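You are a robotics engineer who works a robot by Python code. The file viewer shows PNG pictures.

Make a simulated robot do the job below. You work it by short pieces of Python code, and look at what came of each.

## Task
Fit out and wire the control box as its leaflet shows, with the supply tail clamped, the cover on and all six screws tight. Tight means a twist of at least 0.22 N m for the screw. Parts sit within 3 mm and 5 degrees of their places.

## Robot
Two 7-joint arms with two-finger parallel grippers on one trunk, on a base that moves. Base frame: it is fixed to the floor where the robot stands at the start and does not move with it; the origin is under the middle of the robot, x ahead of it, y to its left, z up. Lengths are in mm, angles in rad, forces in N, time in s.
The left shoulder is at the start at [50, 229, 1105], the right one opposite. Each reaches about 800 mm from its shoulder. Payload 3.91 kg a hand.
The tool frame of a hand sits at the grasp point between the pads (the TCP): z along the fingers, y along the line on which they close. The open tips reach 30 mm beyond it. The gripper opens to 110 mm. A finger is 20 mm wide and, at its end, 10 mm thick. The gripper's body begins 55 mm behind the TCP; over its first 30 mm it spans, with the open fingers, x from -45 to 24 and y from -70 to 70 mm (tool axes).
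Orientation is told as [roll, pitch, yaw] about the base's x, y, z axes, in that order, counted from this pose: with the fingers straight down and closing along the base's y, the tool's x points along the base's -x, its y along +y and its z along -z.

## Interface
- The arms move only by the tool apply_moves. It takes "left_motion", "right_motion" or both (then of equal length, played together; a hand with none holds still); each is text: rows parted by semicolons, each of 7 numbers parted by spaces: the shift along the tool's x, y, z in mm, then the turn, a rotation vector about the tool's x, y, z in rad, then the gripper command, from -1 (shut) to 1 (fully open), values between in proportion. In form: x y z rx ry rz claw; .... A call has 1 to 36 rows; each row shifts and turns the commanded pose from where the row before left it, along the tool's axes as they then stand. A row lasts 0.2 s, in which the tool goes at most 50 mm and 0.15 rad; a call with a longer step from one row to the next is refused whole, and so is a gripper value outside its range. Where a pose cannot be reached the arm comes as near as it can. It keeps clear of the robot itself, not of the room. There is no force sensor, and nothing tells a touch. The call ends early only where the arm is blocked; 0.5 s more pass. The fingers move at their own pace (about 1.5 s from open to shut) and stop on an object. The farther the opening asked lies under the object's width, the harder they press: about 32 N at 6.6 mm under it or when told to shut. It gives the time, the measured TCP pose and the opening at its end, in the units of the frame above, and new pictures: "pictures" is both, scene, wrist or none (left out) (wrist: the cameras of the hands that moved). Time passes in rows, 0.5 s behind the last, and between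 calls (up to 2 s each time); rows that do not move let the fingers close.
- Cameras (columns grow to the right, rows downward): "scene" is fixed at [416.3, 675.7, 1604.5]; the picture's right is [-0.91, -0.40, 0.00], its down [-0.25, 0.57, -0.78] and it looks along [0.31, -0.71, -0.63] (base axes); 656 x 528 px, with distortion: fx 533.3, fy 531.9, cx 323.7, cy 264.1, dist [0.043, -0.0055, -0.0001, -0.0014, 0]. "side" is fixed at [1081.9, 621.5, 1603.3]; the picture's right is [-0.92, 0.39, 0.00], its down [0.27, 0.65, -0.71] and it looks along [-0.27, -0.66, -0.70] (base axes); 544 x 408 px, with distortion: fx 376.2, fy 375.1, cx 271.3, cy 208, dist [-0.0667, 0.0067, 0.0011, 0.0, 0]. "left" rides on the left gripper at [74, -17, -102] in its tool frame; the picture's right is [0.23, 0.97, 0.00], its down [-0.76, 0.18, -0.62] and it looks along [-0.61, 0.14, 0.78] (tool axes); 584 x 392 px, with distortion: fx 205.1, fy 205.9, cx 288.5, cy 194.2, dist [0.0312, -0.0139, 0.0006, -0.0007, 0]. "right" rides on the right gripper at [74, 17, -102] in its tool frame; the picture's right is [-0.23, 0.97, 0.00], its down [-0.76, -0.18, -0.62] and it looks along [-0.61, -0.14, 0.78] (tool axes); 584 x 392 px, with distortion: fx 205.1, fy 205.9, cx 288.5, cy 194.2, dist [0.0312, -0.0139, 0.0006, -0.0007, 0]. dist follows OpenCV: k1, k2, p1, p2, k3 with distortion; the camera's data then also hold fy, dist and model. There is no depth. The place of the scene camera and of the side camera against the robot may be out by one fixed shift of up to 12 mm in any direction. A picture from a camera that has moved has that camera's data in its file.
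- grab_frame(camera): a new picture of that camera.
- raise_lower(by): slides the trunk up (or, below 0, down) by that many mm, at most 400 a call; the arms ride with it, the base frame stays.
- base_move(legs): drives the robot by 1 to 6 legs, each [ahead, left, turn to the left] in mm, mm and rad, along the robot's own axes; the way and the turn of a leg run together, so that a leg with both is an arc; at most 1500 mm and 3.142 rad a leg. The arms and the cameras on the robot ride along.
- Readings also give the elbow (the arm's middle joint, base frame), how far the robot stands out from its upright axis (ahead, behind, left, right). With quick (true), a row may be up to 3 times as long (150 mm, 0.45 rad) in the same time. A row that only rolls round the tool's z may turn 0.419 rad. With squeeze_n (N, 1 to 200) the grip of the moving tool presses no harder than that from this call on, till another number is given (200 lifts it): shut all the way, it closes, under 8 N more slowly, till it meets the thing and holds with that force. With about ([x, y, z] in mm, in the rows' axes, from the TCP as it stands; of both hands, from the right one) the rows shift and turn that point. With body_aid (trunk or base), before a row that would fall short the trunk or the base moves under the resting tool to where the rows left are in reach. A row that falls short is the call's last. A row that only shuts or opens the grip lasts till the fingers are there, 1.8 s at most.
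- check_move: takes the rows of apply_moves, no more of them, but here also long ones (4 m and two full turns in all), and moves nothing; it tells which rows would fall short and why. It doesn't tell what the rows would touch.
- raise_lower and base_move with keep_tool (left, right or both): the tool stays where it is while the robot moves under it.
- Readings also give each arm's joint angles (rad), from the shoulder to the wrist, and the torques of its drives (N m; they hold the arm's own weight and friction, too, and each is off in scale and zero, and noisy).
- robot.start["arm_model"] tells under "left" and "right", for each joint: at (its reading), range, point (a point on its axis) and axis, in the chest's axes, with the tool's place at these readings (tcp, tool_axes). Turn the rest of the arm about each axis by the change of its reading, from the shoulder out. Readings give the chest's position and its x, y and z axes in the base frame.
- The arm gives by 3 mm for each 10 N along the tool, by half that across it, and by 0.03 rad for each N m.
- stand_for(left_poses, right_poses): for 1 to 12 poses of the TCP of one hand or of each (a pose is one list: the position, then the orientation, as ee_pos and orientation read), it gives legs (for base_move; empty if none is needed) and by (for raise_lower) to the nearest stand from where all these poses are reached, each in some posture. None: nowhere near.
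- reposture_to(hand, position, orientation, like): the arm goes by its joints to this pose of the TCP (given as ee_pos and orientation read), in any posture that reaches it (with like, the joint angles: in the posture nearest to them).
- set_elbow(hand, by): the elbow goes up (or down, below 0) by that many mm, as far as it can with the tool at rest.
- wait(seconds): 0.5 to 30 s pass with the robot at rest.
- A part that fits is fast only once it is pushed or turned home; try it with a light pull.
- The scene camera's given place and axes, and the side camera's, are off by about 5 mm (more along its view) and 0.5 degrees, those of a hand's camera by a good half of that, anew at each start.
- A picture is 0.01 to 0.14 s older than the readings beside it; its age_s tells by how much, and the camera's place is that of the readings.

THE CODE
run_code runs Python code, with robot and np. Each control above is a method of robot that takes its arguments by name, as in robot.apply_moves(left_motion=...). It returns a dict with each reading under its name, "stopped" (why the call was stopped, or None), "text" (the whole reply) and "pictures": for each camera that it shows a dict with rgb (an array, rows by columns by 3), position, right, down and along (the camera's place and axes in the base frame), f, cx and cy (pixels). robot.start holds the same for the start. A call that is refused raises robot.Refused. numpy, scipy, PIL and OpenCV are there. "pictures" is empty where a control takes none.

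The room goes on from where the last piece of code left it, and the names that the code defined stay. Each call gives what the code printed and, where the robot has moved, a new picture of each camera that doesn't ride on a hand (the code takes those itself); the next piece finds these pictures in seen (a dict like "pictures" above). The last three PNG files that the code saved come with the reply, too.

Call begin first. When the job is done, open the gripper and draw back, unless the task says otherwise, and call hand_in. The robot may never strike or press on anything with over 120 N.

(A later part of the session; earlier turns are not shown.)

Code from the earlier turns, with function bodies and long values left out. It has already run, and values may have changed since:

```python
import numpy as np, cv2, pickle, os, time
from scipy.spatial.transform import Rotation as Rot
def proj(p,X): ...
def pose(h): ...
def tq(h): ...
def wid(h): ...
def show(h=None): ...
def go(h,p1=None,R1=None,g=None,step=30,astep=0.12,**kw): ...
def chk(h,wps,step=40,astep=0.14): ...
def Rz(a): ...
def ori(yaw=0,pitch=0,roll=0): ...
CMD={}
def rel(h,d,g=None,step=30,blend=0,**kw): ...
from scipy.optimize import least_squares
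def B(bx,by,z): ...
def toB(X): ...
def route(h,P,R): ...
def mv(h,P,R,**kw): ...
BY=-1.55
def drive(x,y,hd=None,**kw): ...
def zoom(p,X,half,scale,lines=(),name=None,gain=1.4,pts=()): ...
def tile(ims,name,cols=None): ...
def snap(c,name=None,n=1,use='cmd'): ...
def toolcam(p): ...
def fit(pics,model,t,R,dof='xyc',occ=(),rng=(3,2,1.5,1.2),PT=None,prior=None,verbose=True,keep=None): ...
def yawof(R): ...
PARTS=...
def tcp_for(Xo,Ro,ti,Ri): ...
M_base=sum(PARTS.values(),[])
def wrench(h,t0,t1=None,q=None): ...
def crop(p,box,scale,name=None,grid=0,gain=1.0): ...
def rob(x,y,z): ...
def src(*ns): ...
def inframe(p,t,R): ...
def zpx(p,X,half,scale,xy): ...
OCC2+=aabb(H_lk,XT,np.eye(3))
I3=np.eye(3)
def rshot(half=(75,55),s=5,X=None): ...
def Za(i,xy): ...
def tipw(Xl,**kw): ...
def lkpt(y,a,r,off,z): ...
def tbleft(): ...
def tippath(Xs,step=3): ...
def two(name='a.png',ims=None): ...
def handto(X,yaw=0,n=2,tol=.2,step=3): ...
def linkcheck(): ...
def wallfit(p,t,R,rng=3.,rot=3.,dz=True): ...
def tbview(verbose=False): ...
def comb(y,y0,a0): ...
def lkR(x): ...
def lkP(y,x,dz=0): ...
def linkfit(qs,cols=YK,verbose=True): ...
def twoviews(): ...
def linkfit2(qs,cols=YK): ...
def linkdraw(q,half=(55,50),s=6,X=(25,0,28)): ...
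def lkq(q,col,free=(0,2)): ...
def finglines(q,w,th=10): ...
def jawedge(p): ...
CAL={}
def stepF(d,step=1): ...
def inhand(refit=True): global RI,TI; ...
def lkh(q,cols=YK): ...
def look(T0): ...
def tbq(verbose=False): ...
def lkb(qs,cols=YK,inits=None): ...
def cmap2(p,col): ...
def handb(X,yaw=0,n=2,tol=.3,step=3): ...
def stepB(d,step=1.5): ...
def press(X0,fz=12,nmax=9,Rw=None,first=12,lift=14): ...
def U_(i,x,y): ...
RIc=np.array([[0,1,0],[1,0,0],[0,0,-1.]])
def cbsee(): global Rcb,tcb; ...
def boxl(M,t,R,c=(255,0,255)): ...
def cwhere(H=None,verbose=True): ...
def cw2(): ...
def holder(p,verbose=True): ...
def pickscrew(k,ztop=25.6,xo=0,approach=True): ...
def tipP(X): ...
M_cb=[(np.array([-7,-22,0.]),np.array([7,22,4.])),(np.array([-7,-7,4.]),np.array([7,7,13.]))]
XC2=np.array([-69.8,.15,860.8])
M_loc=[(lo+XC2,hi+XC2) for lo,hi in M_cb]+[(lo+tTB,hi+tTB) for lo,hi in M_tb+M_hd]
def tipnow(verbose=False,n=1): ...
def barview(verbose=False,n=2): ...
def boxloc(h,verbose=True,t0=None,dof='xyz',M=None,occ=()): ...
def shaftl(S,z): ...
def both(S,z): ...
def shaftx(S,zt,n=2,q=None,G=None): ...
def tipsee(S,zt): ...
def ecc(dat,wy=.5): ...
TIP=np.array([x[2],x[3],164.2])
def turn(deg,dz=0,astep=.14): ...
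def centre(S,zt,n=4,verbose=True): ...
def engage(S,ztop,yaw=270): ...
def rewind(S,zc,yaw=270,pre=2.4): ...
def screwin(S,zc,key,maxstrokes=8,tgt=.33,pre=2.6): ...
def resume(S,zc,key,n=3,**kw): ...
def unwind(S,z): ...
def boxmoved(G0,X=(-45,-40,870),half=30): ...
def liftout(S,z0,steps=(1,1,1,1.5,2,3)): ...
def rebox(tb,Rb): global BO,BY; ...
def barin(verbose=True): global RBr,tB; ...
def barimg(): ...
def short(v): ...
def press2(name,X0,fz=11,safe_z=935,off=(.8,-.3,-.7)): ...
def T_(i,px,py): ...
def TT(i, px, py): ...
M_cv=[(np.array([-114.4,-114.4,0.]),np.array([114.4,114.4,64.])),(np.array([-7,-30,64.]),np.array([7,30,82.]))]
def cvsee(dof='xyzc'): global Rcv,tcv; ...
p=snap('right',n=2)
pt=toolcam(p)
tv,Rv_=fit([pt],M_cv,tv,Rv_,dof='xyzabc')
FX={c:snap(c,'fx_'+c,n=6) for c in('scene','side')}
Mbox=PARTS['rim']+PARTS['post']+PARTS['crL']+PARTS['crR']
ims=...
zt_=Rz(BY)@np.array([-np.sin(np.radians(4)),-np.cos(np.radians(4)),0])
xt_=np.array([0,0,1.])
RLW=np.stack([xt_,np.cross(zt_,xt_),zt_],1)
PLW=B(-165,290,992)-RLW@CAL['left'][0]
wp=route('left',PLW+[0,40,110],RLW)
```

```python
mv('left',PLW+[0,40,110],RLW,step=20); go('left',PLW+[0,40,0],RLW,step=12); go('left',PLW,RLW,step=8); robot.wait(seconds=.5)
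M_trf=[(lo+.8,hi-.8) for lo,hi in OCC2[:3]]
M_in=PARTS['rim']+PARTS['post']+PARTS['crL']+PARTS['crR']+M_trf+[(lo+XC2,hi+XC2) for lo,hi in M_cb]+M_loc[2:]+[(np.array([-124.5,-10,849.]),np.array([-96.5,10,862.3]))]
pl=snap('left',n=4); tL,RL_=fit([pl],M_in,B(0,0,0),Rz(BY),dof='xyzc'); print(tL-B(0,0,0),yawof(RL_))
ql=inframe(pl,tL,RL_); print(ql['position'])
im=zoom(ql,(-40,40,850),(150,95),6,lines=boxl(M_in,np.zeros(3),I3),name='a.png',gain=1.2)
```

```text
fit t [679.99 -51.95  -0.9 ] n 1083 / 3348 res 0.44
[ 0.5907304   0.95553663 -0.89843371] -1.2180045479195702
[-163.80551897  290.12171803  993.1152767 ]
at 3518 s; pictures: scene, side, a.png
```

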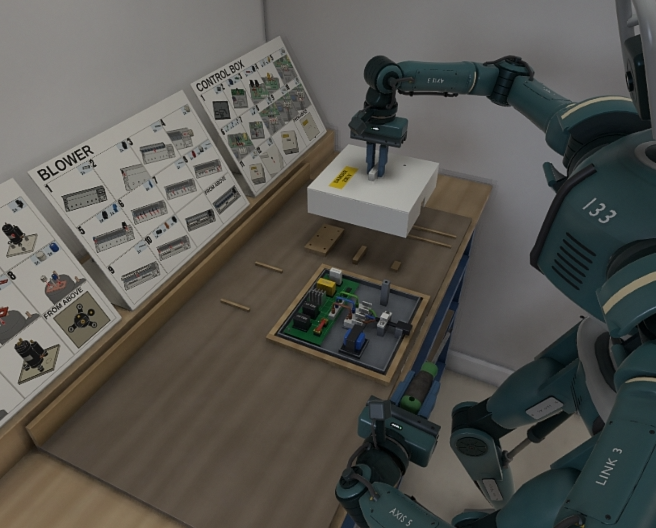

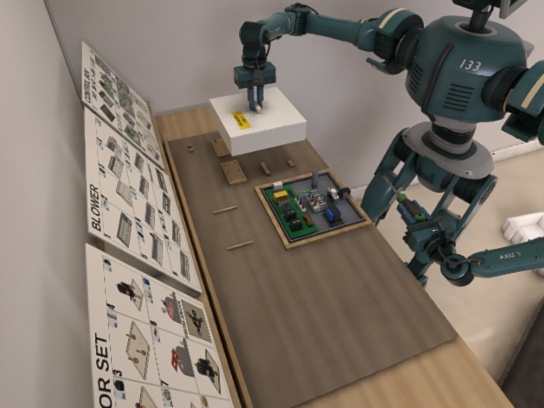

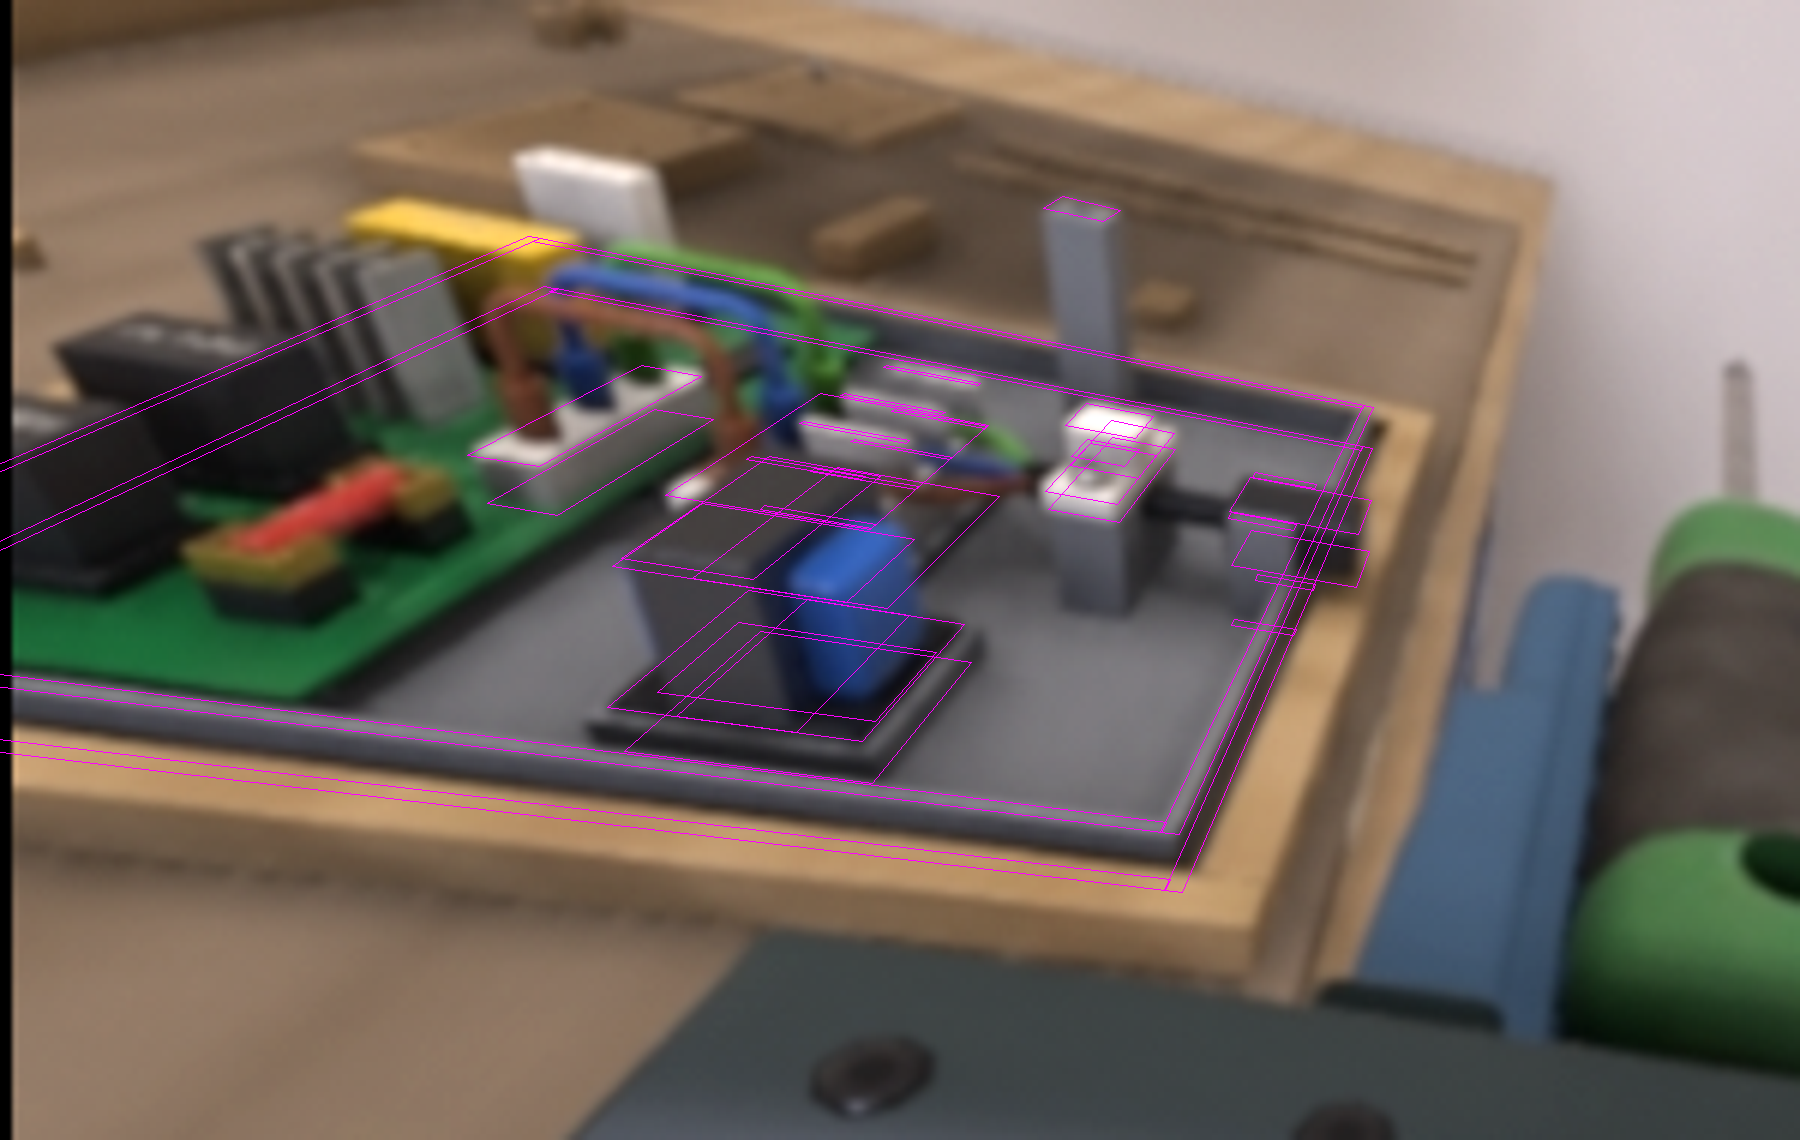

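```python
ps=snap('scene','fx_scene2',n=6); tS,RS_=fit([ps],M_in,B(0,0,0),Rz(BY),dof='xyzc',rng=(4,3,2,1.5,1.2)); print(tS-B(0,0,0),yawof(RS_))
qs_=inframe(ps,tS,RS_)
for nm,xy in(('outer',(1252,925)),('inner',(1195,868))):
    uv=zpx(ql,(-40,40,850),(150,95),6,xy); r=least_squares(lambda x:proj(ql,np.array([-x[0],x[0],x[1]]))[0]-uv,[120,842]); print(nm,r.x.round(1))
im=zoom(qs_,(0,0,850),(95,75),8,lines=boxl(M_in[:7],np.zeros(3),I3),name='a.png')
```

```text
fit t [680.32 -58.79  -2.76] n 1258 / 3973 res 0.39
[ 0.92354064 -5.88863451 -2.75536802] -1.4422821812650692
outer [125.9 843.3]
inner [114.  844.2]
at 3518 s; pictures: a.png
```

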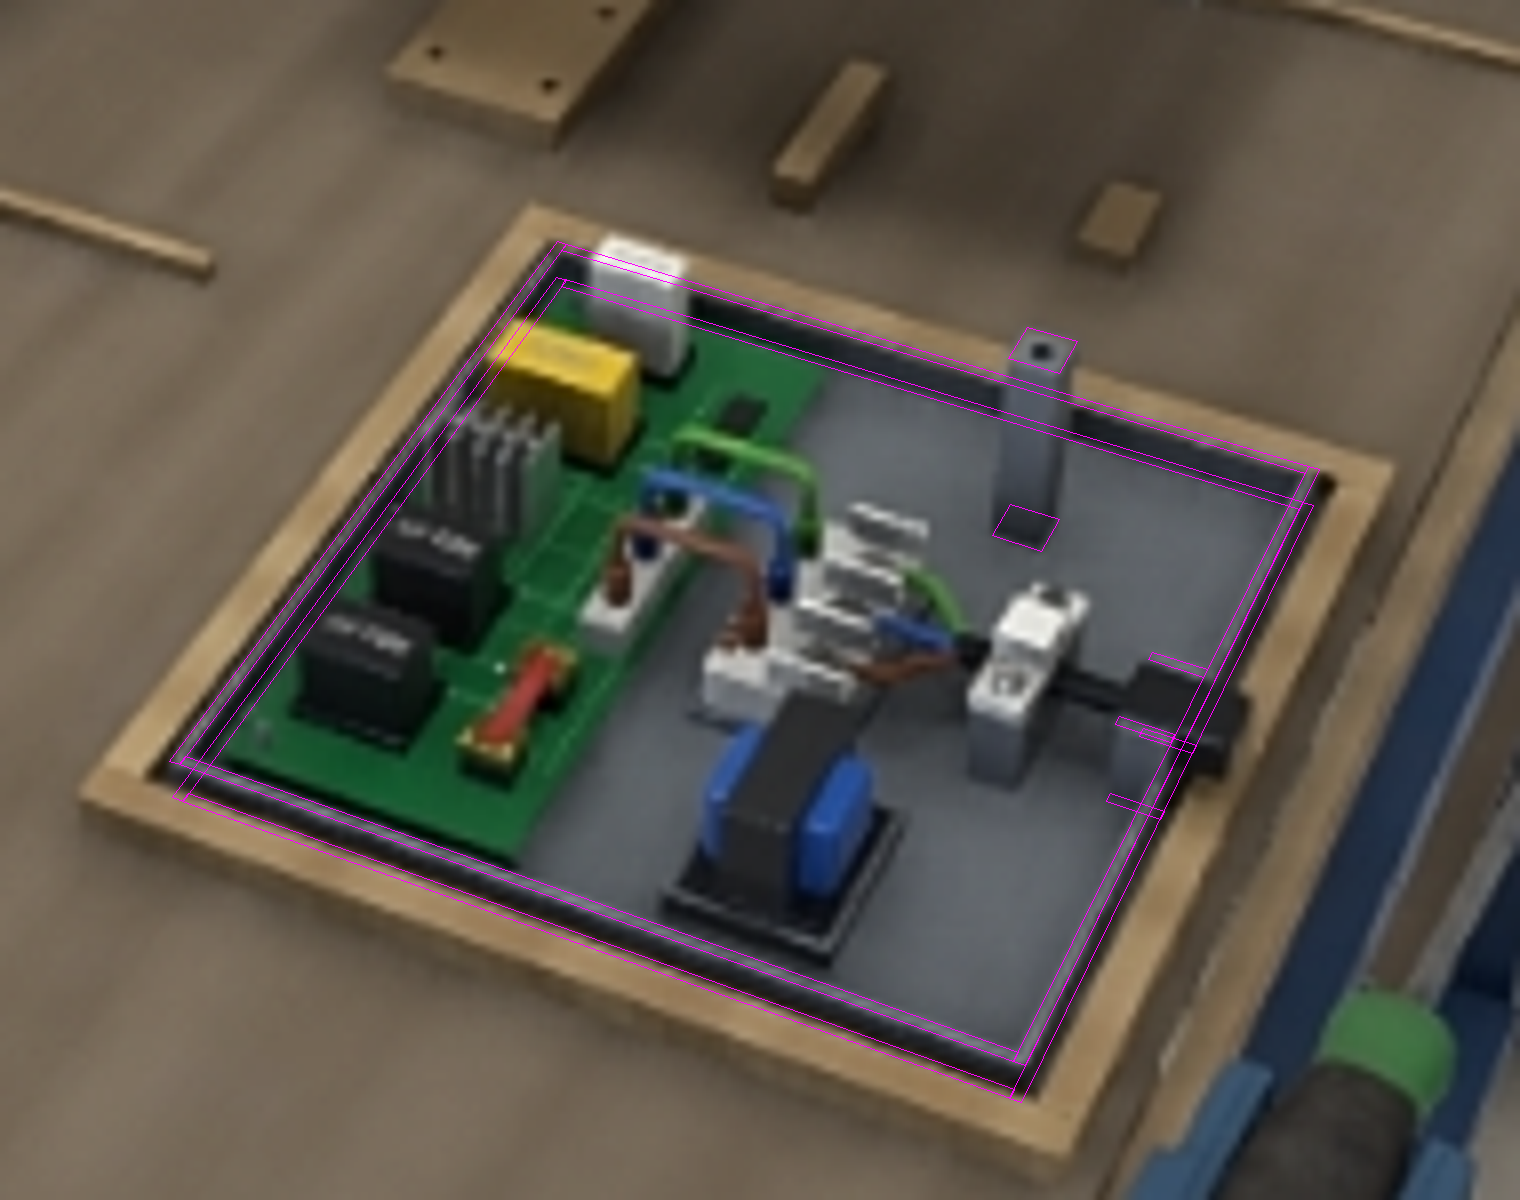

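```python
a_,b_=115.5,127.5
M_fr=[(np.array([-b_,a_,832.5]),np.array([b_,b_,842.5])),(np.array([-b_,-b_,832.5]),np.array([b_,-a_,842.5])),(np.array([-b_,-a_,832.5]),np.array([-a_,a_,842.5])),(np.array([a_,-a_,832.5]),np.array([b_,a_,842.5]))]
occb=[(np.array([-110.8,-110.8,835.5]),np.array([110.8,110.8,848.5]))]
tFr,RFr=fit([ql,qs_],M_fr,np.zeros(3),I3,dof='xyzc',occ=occb); print(yawof(RFr))
tFl,RFl=fit([ql],M_fr,tFr,RFr,dof='xy',occ=occb)
HV=(M_cv,tv.copy(),Rv_.copy()); ZS=836.3
def cover_to(X,yaw=0,**kw):
    P,R=tcp_for(B(*X),Rz(BY+yaw),HV[1],HV[2]); return go('right',P,R,**kw)
P,R=tcp_for(B(0,0,950),Rz(BY),HV[1],HV[2]); mv('right',P,R,step=15)
cover_to([0,0,905],step=8); robot.wait(seconds=.5)
occh=lambda z:[(np.array([-45,-75,z+64]),np.array([45,110,z+330]))]
def cvmeas(z,dof='xyzabc',show_=None):
    a=dict(qs_); a['rgb']=snap('scene',n=3)['rgb']; b=dict(ql); b['rgb']=snap('left',n=3)['rgb']
    oc=[(np.array([-114.4,-114.4,z]),np.array([114.4,114.4,z+64]))]+occb
    tf,_=fit([b],M_fr,tFl,RFl,dof='xy',occ=oc,verbose=False,rng=(1.5,1.2)); sh=tf-tFl; b['position']=b['position']-sh
    t0=np.array([0,0,z*1.]); out=[]
    for nm,ps_,df in(('both',[a,b],dof),('scene',[a],'xyc'),('left',[b],'xyc')):
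        t,R=fit(ps_,M_cv[:1],t0 if nm=='both' else out[0][0],I3 if nm=='both' else out[0][1],dof=df,occ=occh(z),verbose=False); out.append((t,R))
        print(nm,t.round(2),np.degrees(Rot.from_matrix(R).as_rotvec()).round(2),end=' | ')
    print('leftshift',sh.round(2))
    if show_:
        ln=boxl(M_cv[:1],*out[0]); zoom(b,(-60,60,870),(130,95),6,lines=ln,name='a.png',gain=1.1); zoom(a,(0,0,z+20),(100,85),7,lines=ln,name='b.png',gain=1.2)
    return out[0]
tc,Rc_=cvmeas(905,show_=True)
```

```text
fit t [ 1.18 -1.54 -0.05] n 1339 / 3457 res 0.34
-0.2269129573782017
fit t [ 1.33 -2.03 -0.05] n 440 / 1456 res 0.42
both [ -2.78   0.66 904.49] [-0.01 -0.38 -0.22] | scene [ -2.98   0.79 904.49] [-0.01 -0.38 -0.04] | left [ -2.76   0.51 904.49] [-0.01 -0.38 -0.28] | leftshift [-0.17  0.22  0.  ]
at 3524 s; pictures: scene, side, a.png, b.png
```

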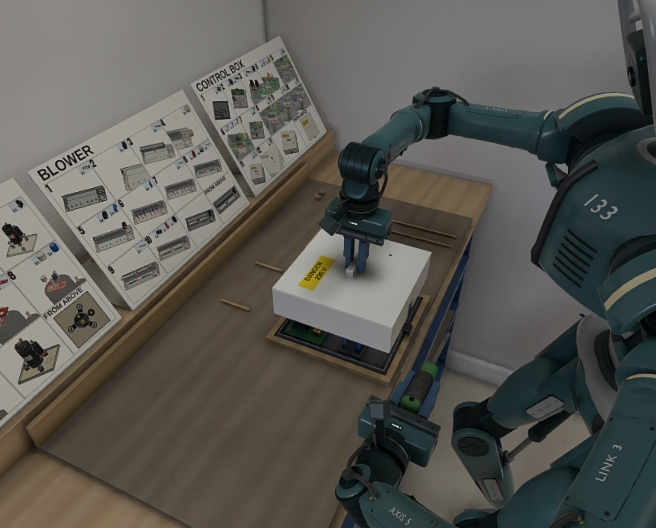

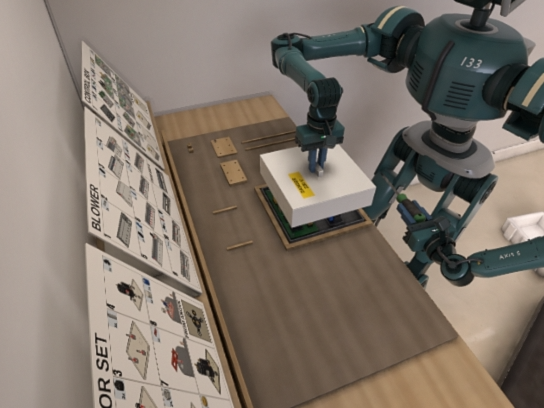

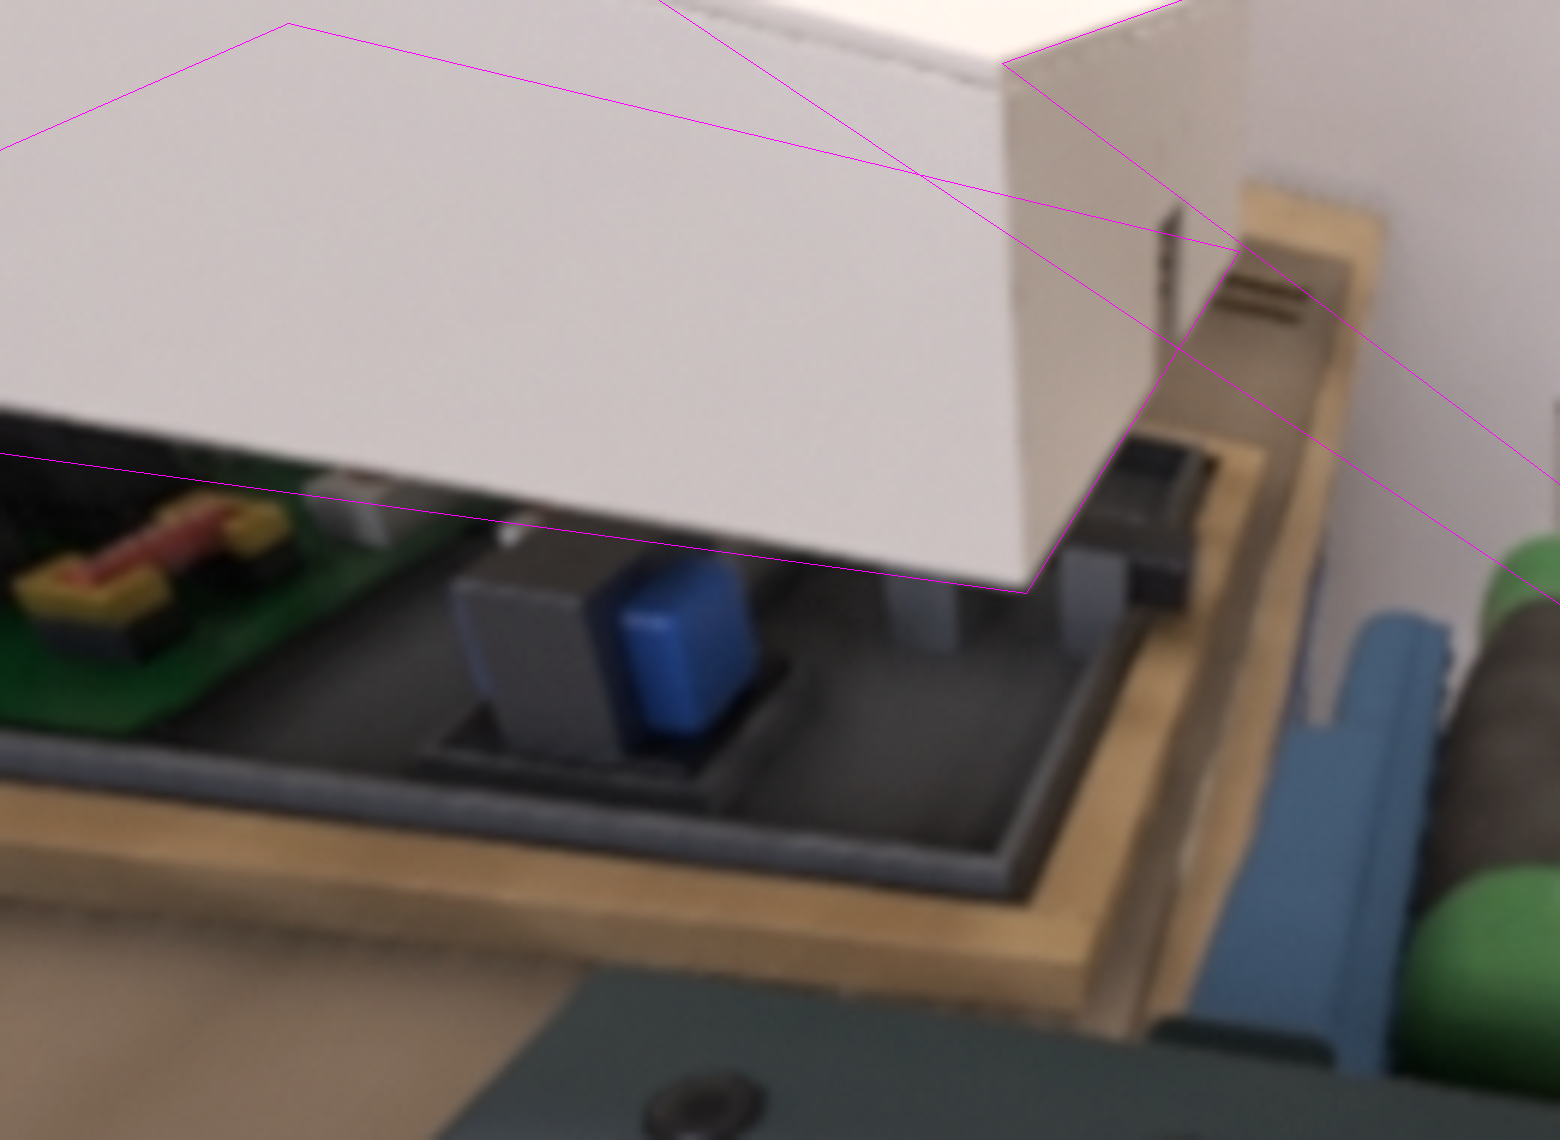

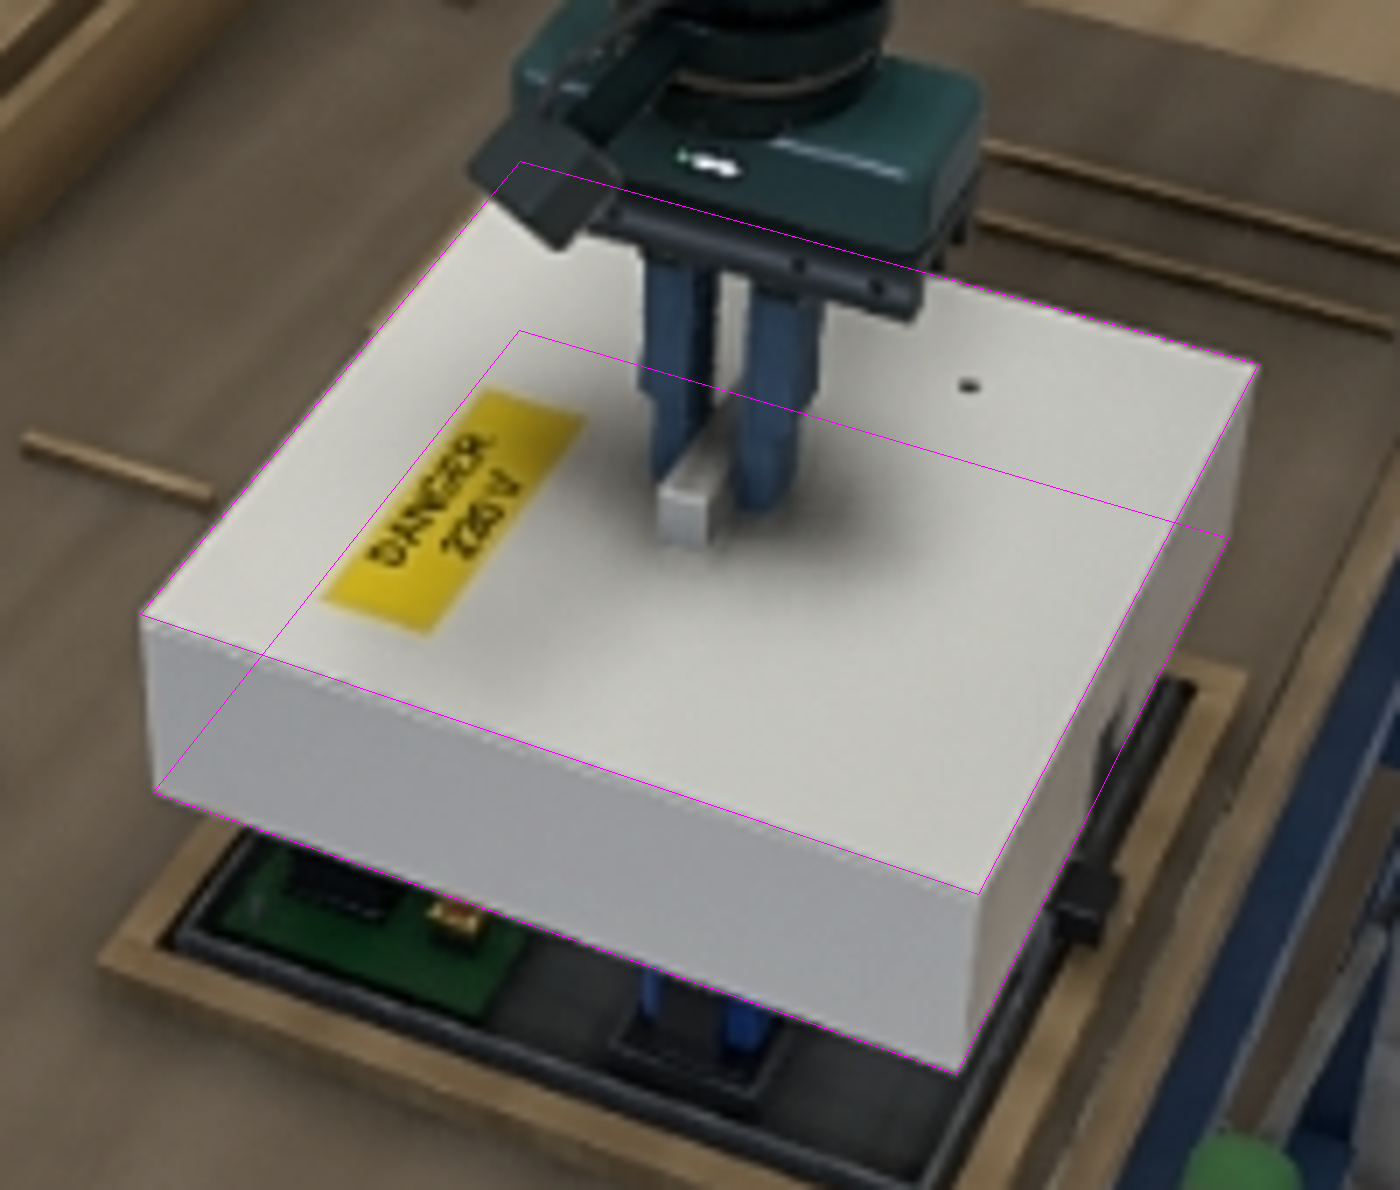

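```python
def cvfix(tc,Rc_,X,k=1.,rot=True,step=5):
    P,R=CMD['right']; Xc=P+R@HV[1]; rv=Rot.from_matrix(Rc_).as_rotvec(); dR=Rot.from_rotvec(-Rz(BY)@rv*k).as_matrix() if rot else I3
    Rn=dR@R; d=np.array(X,float)-tc; d[:2]*=k; go('right',Xc+Rz(BY)@d-Rn@HV[1],Rn,step=step,blend=0); robot.wait(seconds=.5)
cvfix(tc,Rc_,[0,.1,870]); tc,Rc_=cvmeas(870)
T0=tq('right'); cvfix(tc,Rc_,[0,.1,853],k=.8,step=3); tc,Rc_=cvmeas(853,show_=True); print(wrench('right',T0))
```

```text
both [  0.9    0.51 870.88] [-0.25  0.08 -0.19] | scene [  0.76   0.59 870.88] [-0.25  0.08 -0.03] | left [  0.89   0.41 870.88] [-0.25  0.08 -0.25] | leftshift [-0.16  0.13  0.  ]
both [ -0.03   0.02 852.35] [0.11 0.32 0.3 ] | scene [ -0.23   0.25 852.35] [0.11 0.32 0.44] | left [  0.05  -0.41 852.35] [0.11 0.32 0.23] | leftshift [-0.4   0.21  0.  ]
(array([ 0.65553002,  0.34454416, -0.63682712]), array([-0.00162311,  0.12759321,  0.11053771]))
at 3528 s; pictures: scene, side, a.png, b.png
```

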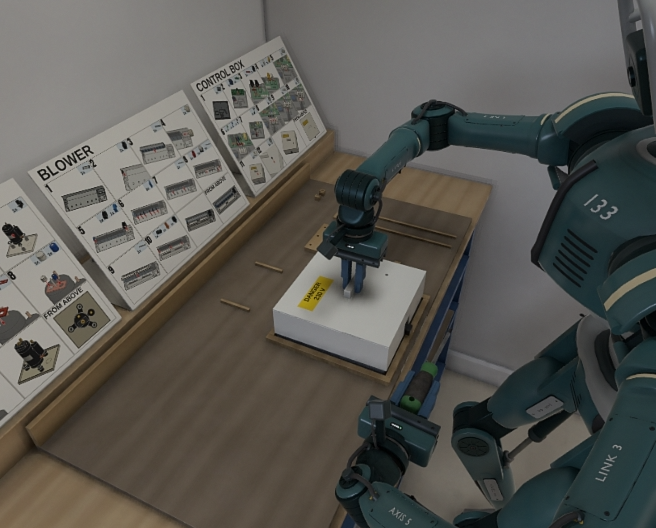

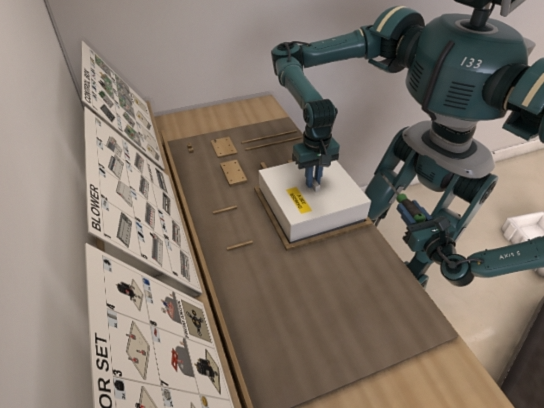

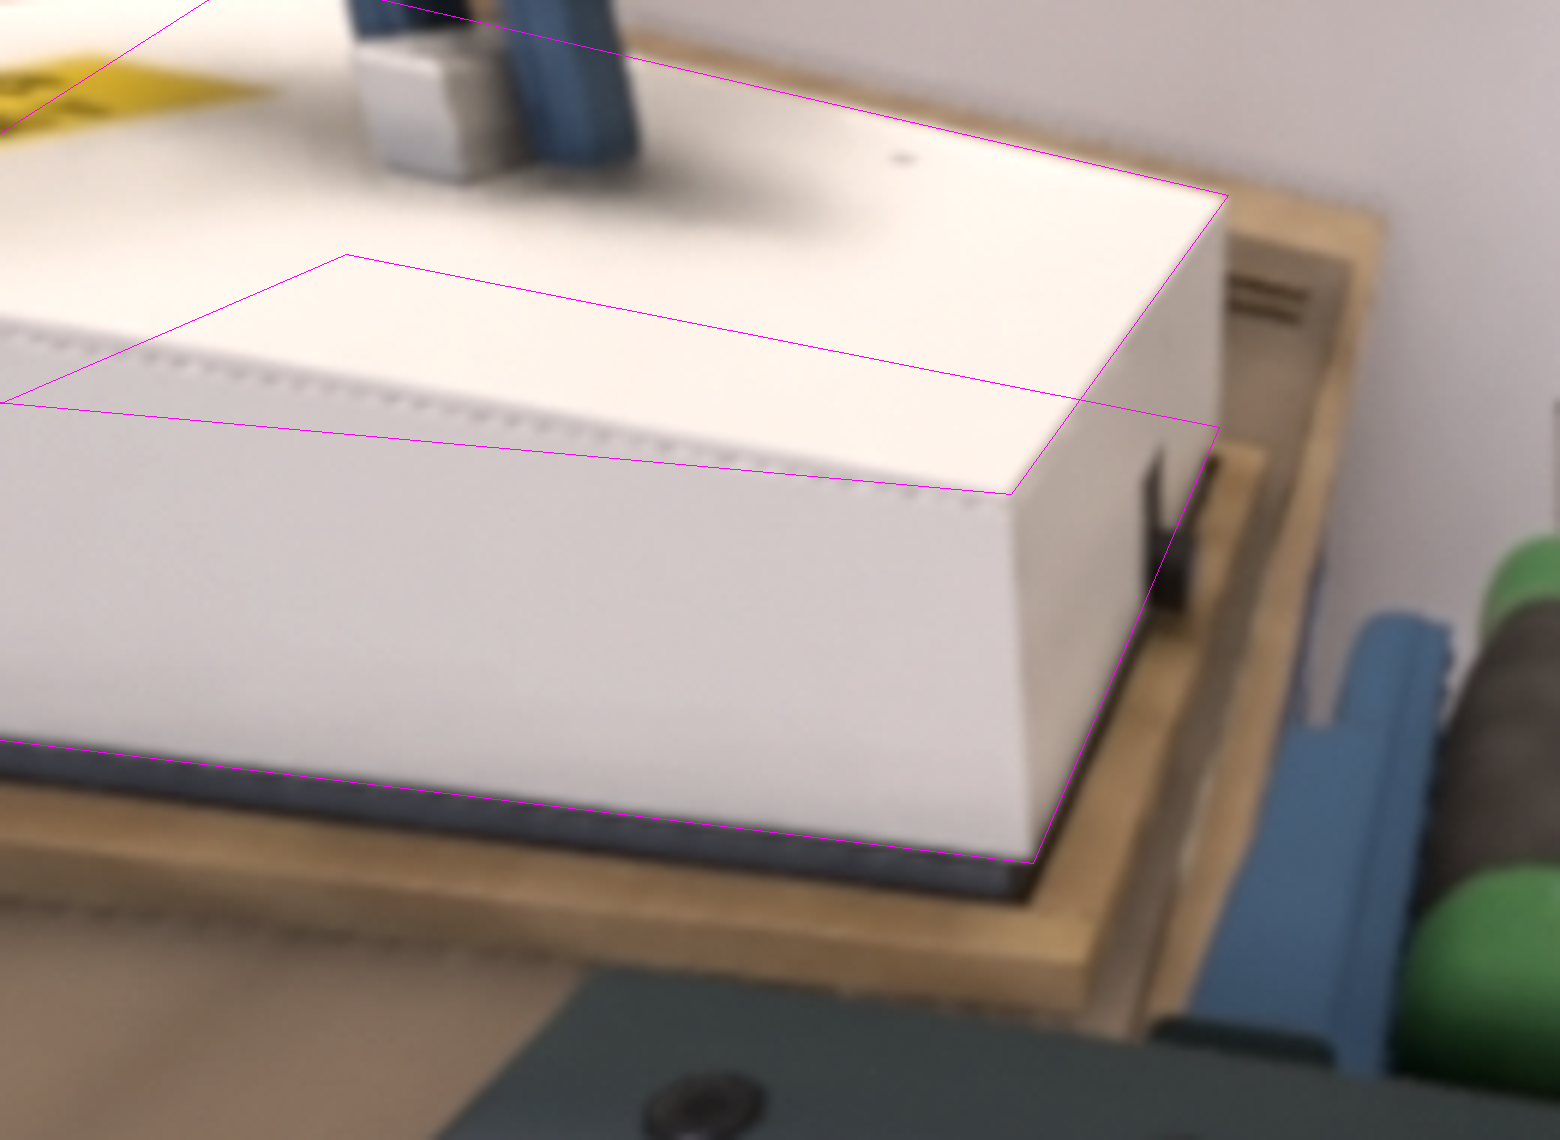

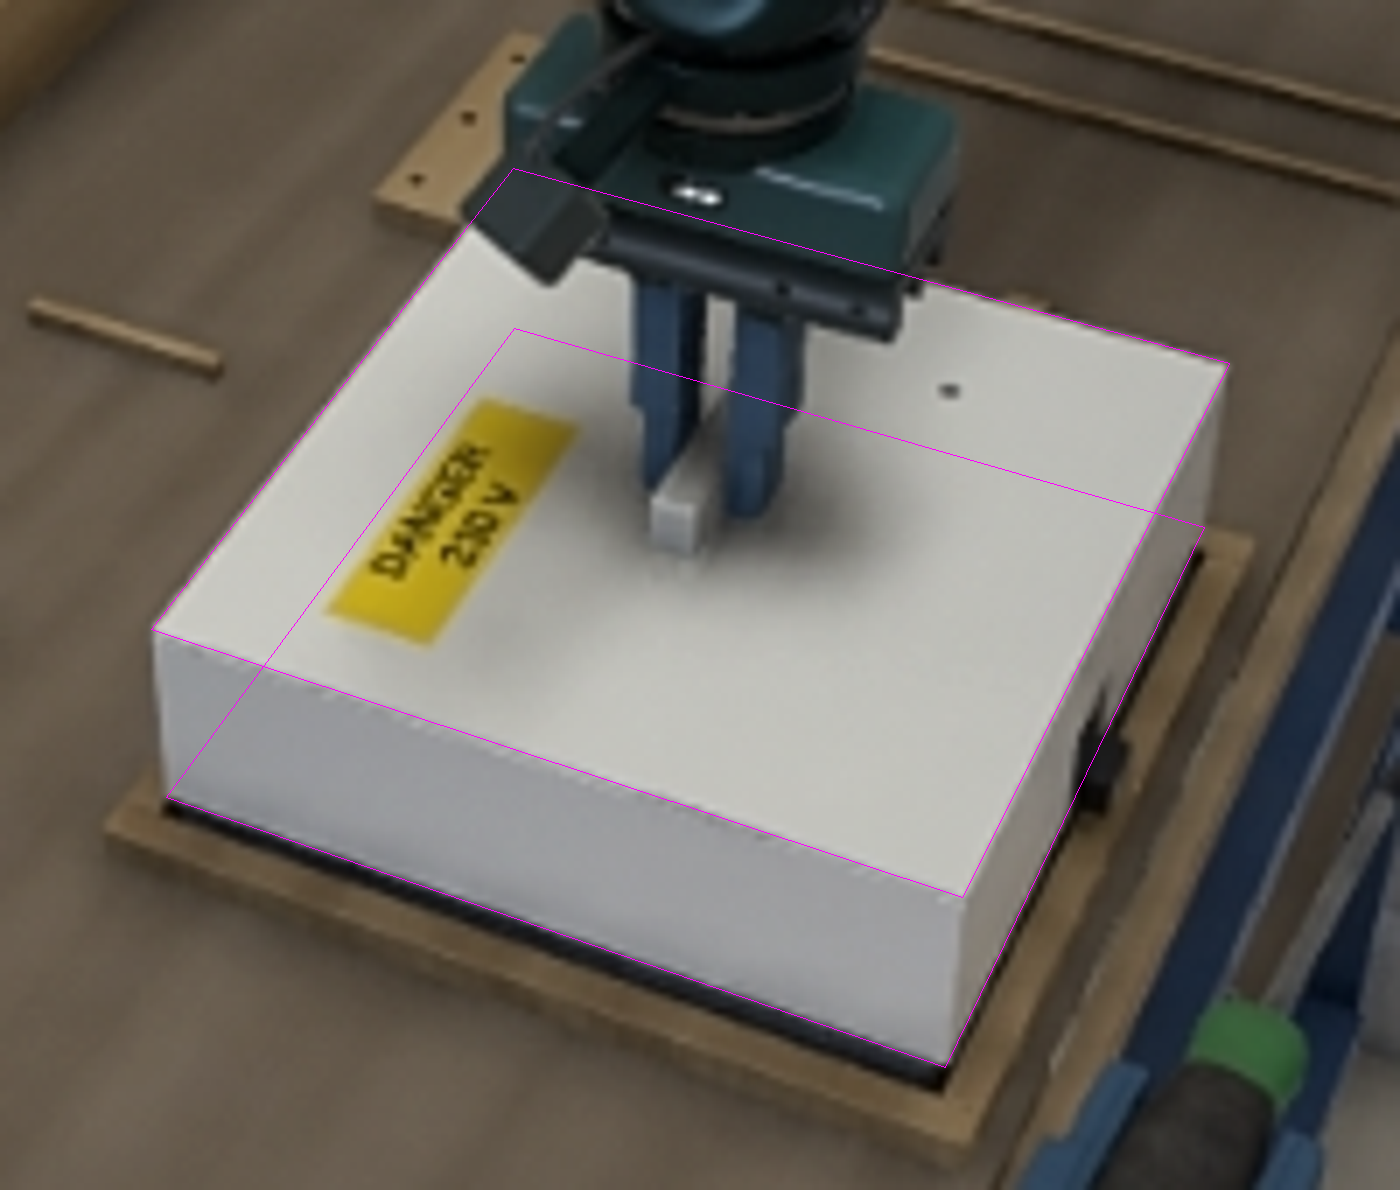

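```python
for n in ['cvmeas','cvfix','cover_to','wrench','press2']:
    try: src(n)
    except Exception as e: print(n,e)
print(pose('right'),wid('right'),wid('left'))
tc,Rc_=cvmeas(852.3,show_=True)
print(tc,wrench('right',T0))
```

```text
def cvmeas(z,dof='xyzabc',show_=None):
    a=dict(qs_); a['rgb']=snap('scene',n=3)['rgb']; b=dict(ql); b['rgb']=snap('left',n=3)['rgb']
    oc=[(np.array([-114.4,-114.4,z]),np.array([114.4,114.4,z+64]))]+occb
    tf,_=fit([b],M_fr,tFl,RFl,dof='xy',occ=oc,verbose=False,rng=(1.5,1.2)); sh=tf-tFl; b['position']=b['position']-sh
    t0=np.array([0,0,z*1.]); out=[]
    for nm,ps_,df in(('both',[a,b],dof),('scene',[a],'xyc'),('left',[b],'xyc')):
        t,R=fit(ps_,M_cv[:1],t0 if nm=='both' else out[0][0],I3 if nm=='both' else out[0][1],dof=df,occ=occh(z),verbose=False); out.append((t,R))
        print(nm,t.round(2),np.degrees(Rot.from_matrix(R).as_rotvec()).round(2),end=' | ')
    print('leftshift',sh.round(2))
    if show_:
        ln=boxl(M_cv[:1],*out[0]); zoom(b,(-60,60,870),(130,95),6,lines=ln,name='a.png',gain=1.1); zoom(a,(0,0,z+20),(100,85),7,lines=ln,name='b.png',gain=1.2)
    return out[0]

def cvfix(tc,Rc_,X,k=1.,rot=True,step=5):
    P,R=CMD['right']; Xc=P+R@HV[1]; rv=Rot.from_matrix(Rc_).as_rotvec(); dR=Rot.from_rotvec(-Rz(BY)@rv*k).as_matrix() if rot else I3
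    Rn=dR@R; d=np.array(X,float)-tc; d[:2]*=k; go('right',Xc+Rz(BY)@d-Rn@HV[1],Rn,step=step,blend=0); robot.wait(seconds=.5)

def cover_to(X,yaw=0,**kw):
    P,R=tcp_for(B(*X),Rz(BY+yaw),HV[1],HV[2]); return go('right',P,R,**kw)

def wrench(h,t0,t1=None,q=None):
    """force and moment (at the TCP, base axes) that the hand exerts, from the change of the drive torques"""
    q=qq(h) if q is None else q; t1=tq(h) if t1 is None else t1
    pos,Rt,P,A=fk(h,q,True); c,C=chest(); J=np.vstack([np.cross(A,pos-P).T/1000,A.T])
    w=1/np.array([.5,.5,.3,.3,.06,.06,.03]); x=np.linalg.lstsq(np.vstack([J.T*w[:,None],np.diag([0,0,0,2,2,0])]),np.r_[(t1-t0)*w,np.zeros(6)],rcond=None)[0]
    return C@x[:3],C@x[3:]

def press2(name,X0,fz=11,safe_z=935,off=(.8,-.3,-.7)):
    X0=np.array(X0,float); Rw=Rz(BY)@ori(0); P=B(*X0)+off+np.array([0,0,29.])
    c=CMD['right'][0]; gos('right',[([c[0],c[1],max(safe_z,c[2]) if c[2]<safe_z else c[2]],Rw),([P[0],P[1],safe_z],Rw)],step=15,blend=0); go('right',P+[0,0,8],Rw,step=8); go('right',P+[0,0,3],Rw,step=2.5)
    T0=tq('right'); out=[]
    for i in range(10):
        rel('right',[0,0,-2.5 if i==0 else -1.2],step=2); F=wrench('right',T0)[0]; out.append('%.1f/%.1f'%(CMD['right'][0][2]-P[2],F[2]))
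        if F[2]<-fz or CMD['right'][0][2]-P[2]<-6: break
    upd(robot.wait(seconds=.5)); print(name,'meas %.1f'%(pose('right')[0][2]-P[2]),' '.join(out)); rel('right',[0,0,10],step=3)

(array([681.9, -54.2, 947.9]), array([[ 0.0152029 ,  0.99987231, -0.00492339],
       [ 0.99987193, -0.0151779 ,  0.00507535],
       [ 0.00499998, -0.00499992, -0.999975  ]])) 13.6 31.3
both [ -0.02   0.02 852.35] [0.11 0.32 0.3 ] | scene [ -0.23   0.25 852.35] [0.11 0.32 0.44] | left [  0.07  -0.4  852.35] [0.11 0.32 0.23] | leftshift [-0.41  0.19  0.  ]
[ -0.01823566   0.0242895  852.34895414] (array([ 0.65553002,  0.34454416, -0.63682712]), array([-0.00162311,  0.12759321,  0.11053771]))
at 3528 s; pictures: a.png, b.png
```

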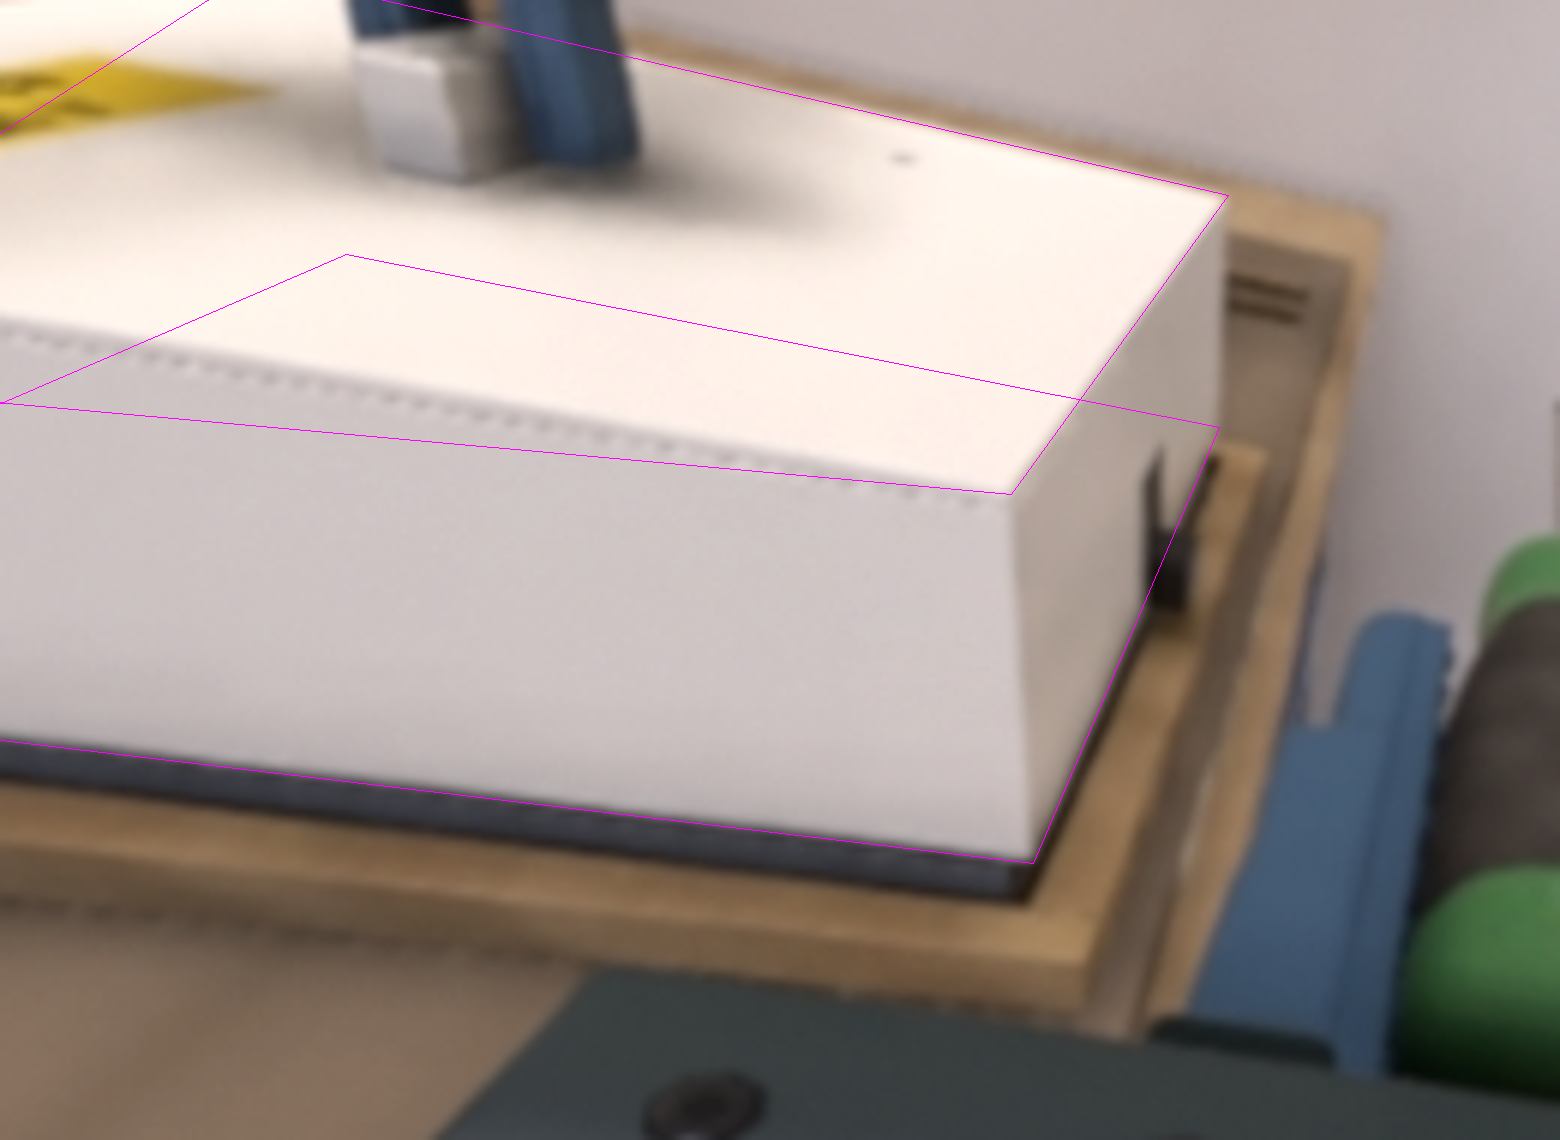

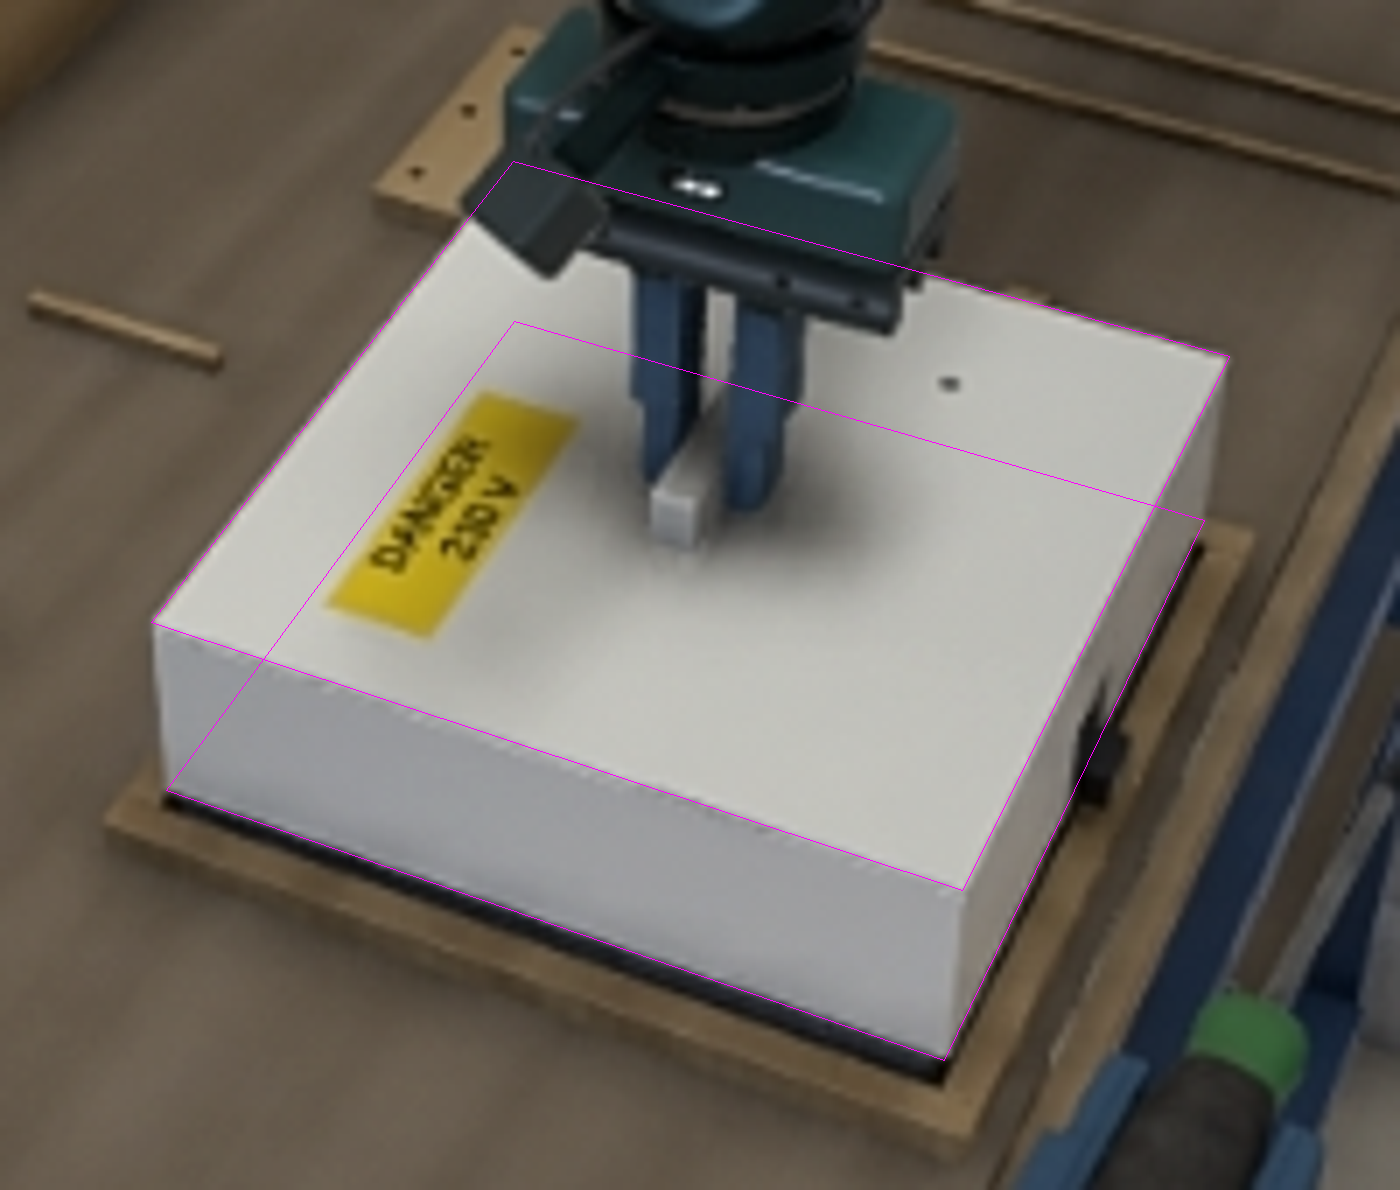

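```python
cvfix(tc,Rc_,[0.1,-0.1,851],k=.7,step=2)
tc,Rc_=cvmeas(851); print(wrench('right',T0))
for i in range(4):
    rel('right',[0,0,-1.7],step=1.7)
    F,Mo=wrench('right',T0); print(CMD['right'][0].round(1),pose('right')[0],F.round(1),Mo.round(2))
    if F[2]<-5: break
tc,Rc_=cvmeas(851-1.7*(i+1),show_=True)
```

```text
both [ -1.36  -0.66 850.39] [0.09 0.24 0.51] | scene [ -0.7   -0.37 850.39] [0.09 0.24 0.44] | left [ -1.99  -1.05 850.39] [0.09 0.24 0.26] | leftshift [1.31 0.15 0.  ]
(array([ 0.92720105,  0.23219656, -0.35211536]), array([0.03116992, 0.18804335, 0.1204323 ]))
[680.4 -53.6 944.3] [679.5 -54.7 944.5] [-1.5 -2.9  0.3] [ 0.57  0.13 -0.04]
[680.4 -53.6 942.6] [681.1 -54.5 942.7] [-0.6 -0.4 -0. ] [ 0.07  0.13 -0.01]
[680.4 -53.6 940.9] [679.7 -53.7 940.1] [-0.1 -0.7  0.3] [0.16 0.14 0.07]
[680.4 -53.6 939.2] [680.5 -53.3 939.5] [ 0.1 -1.1 -0.4] [0.29 0.04 0.09]
both [ -0.43  -0.8  844.37] [ 0.07 -0.03  0.03] | scene [ -0.2   -0.39 844.37] [ 0.07 -0.03  0.05] | left [ -0.73  -1.51 844.37] [ 0.07 -0.03 -0.14] | leftshift [0.66 0.45 0.  ]
at 3532 s; pictures: scene, side, a.png, b.png
```

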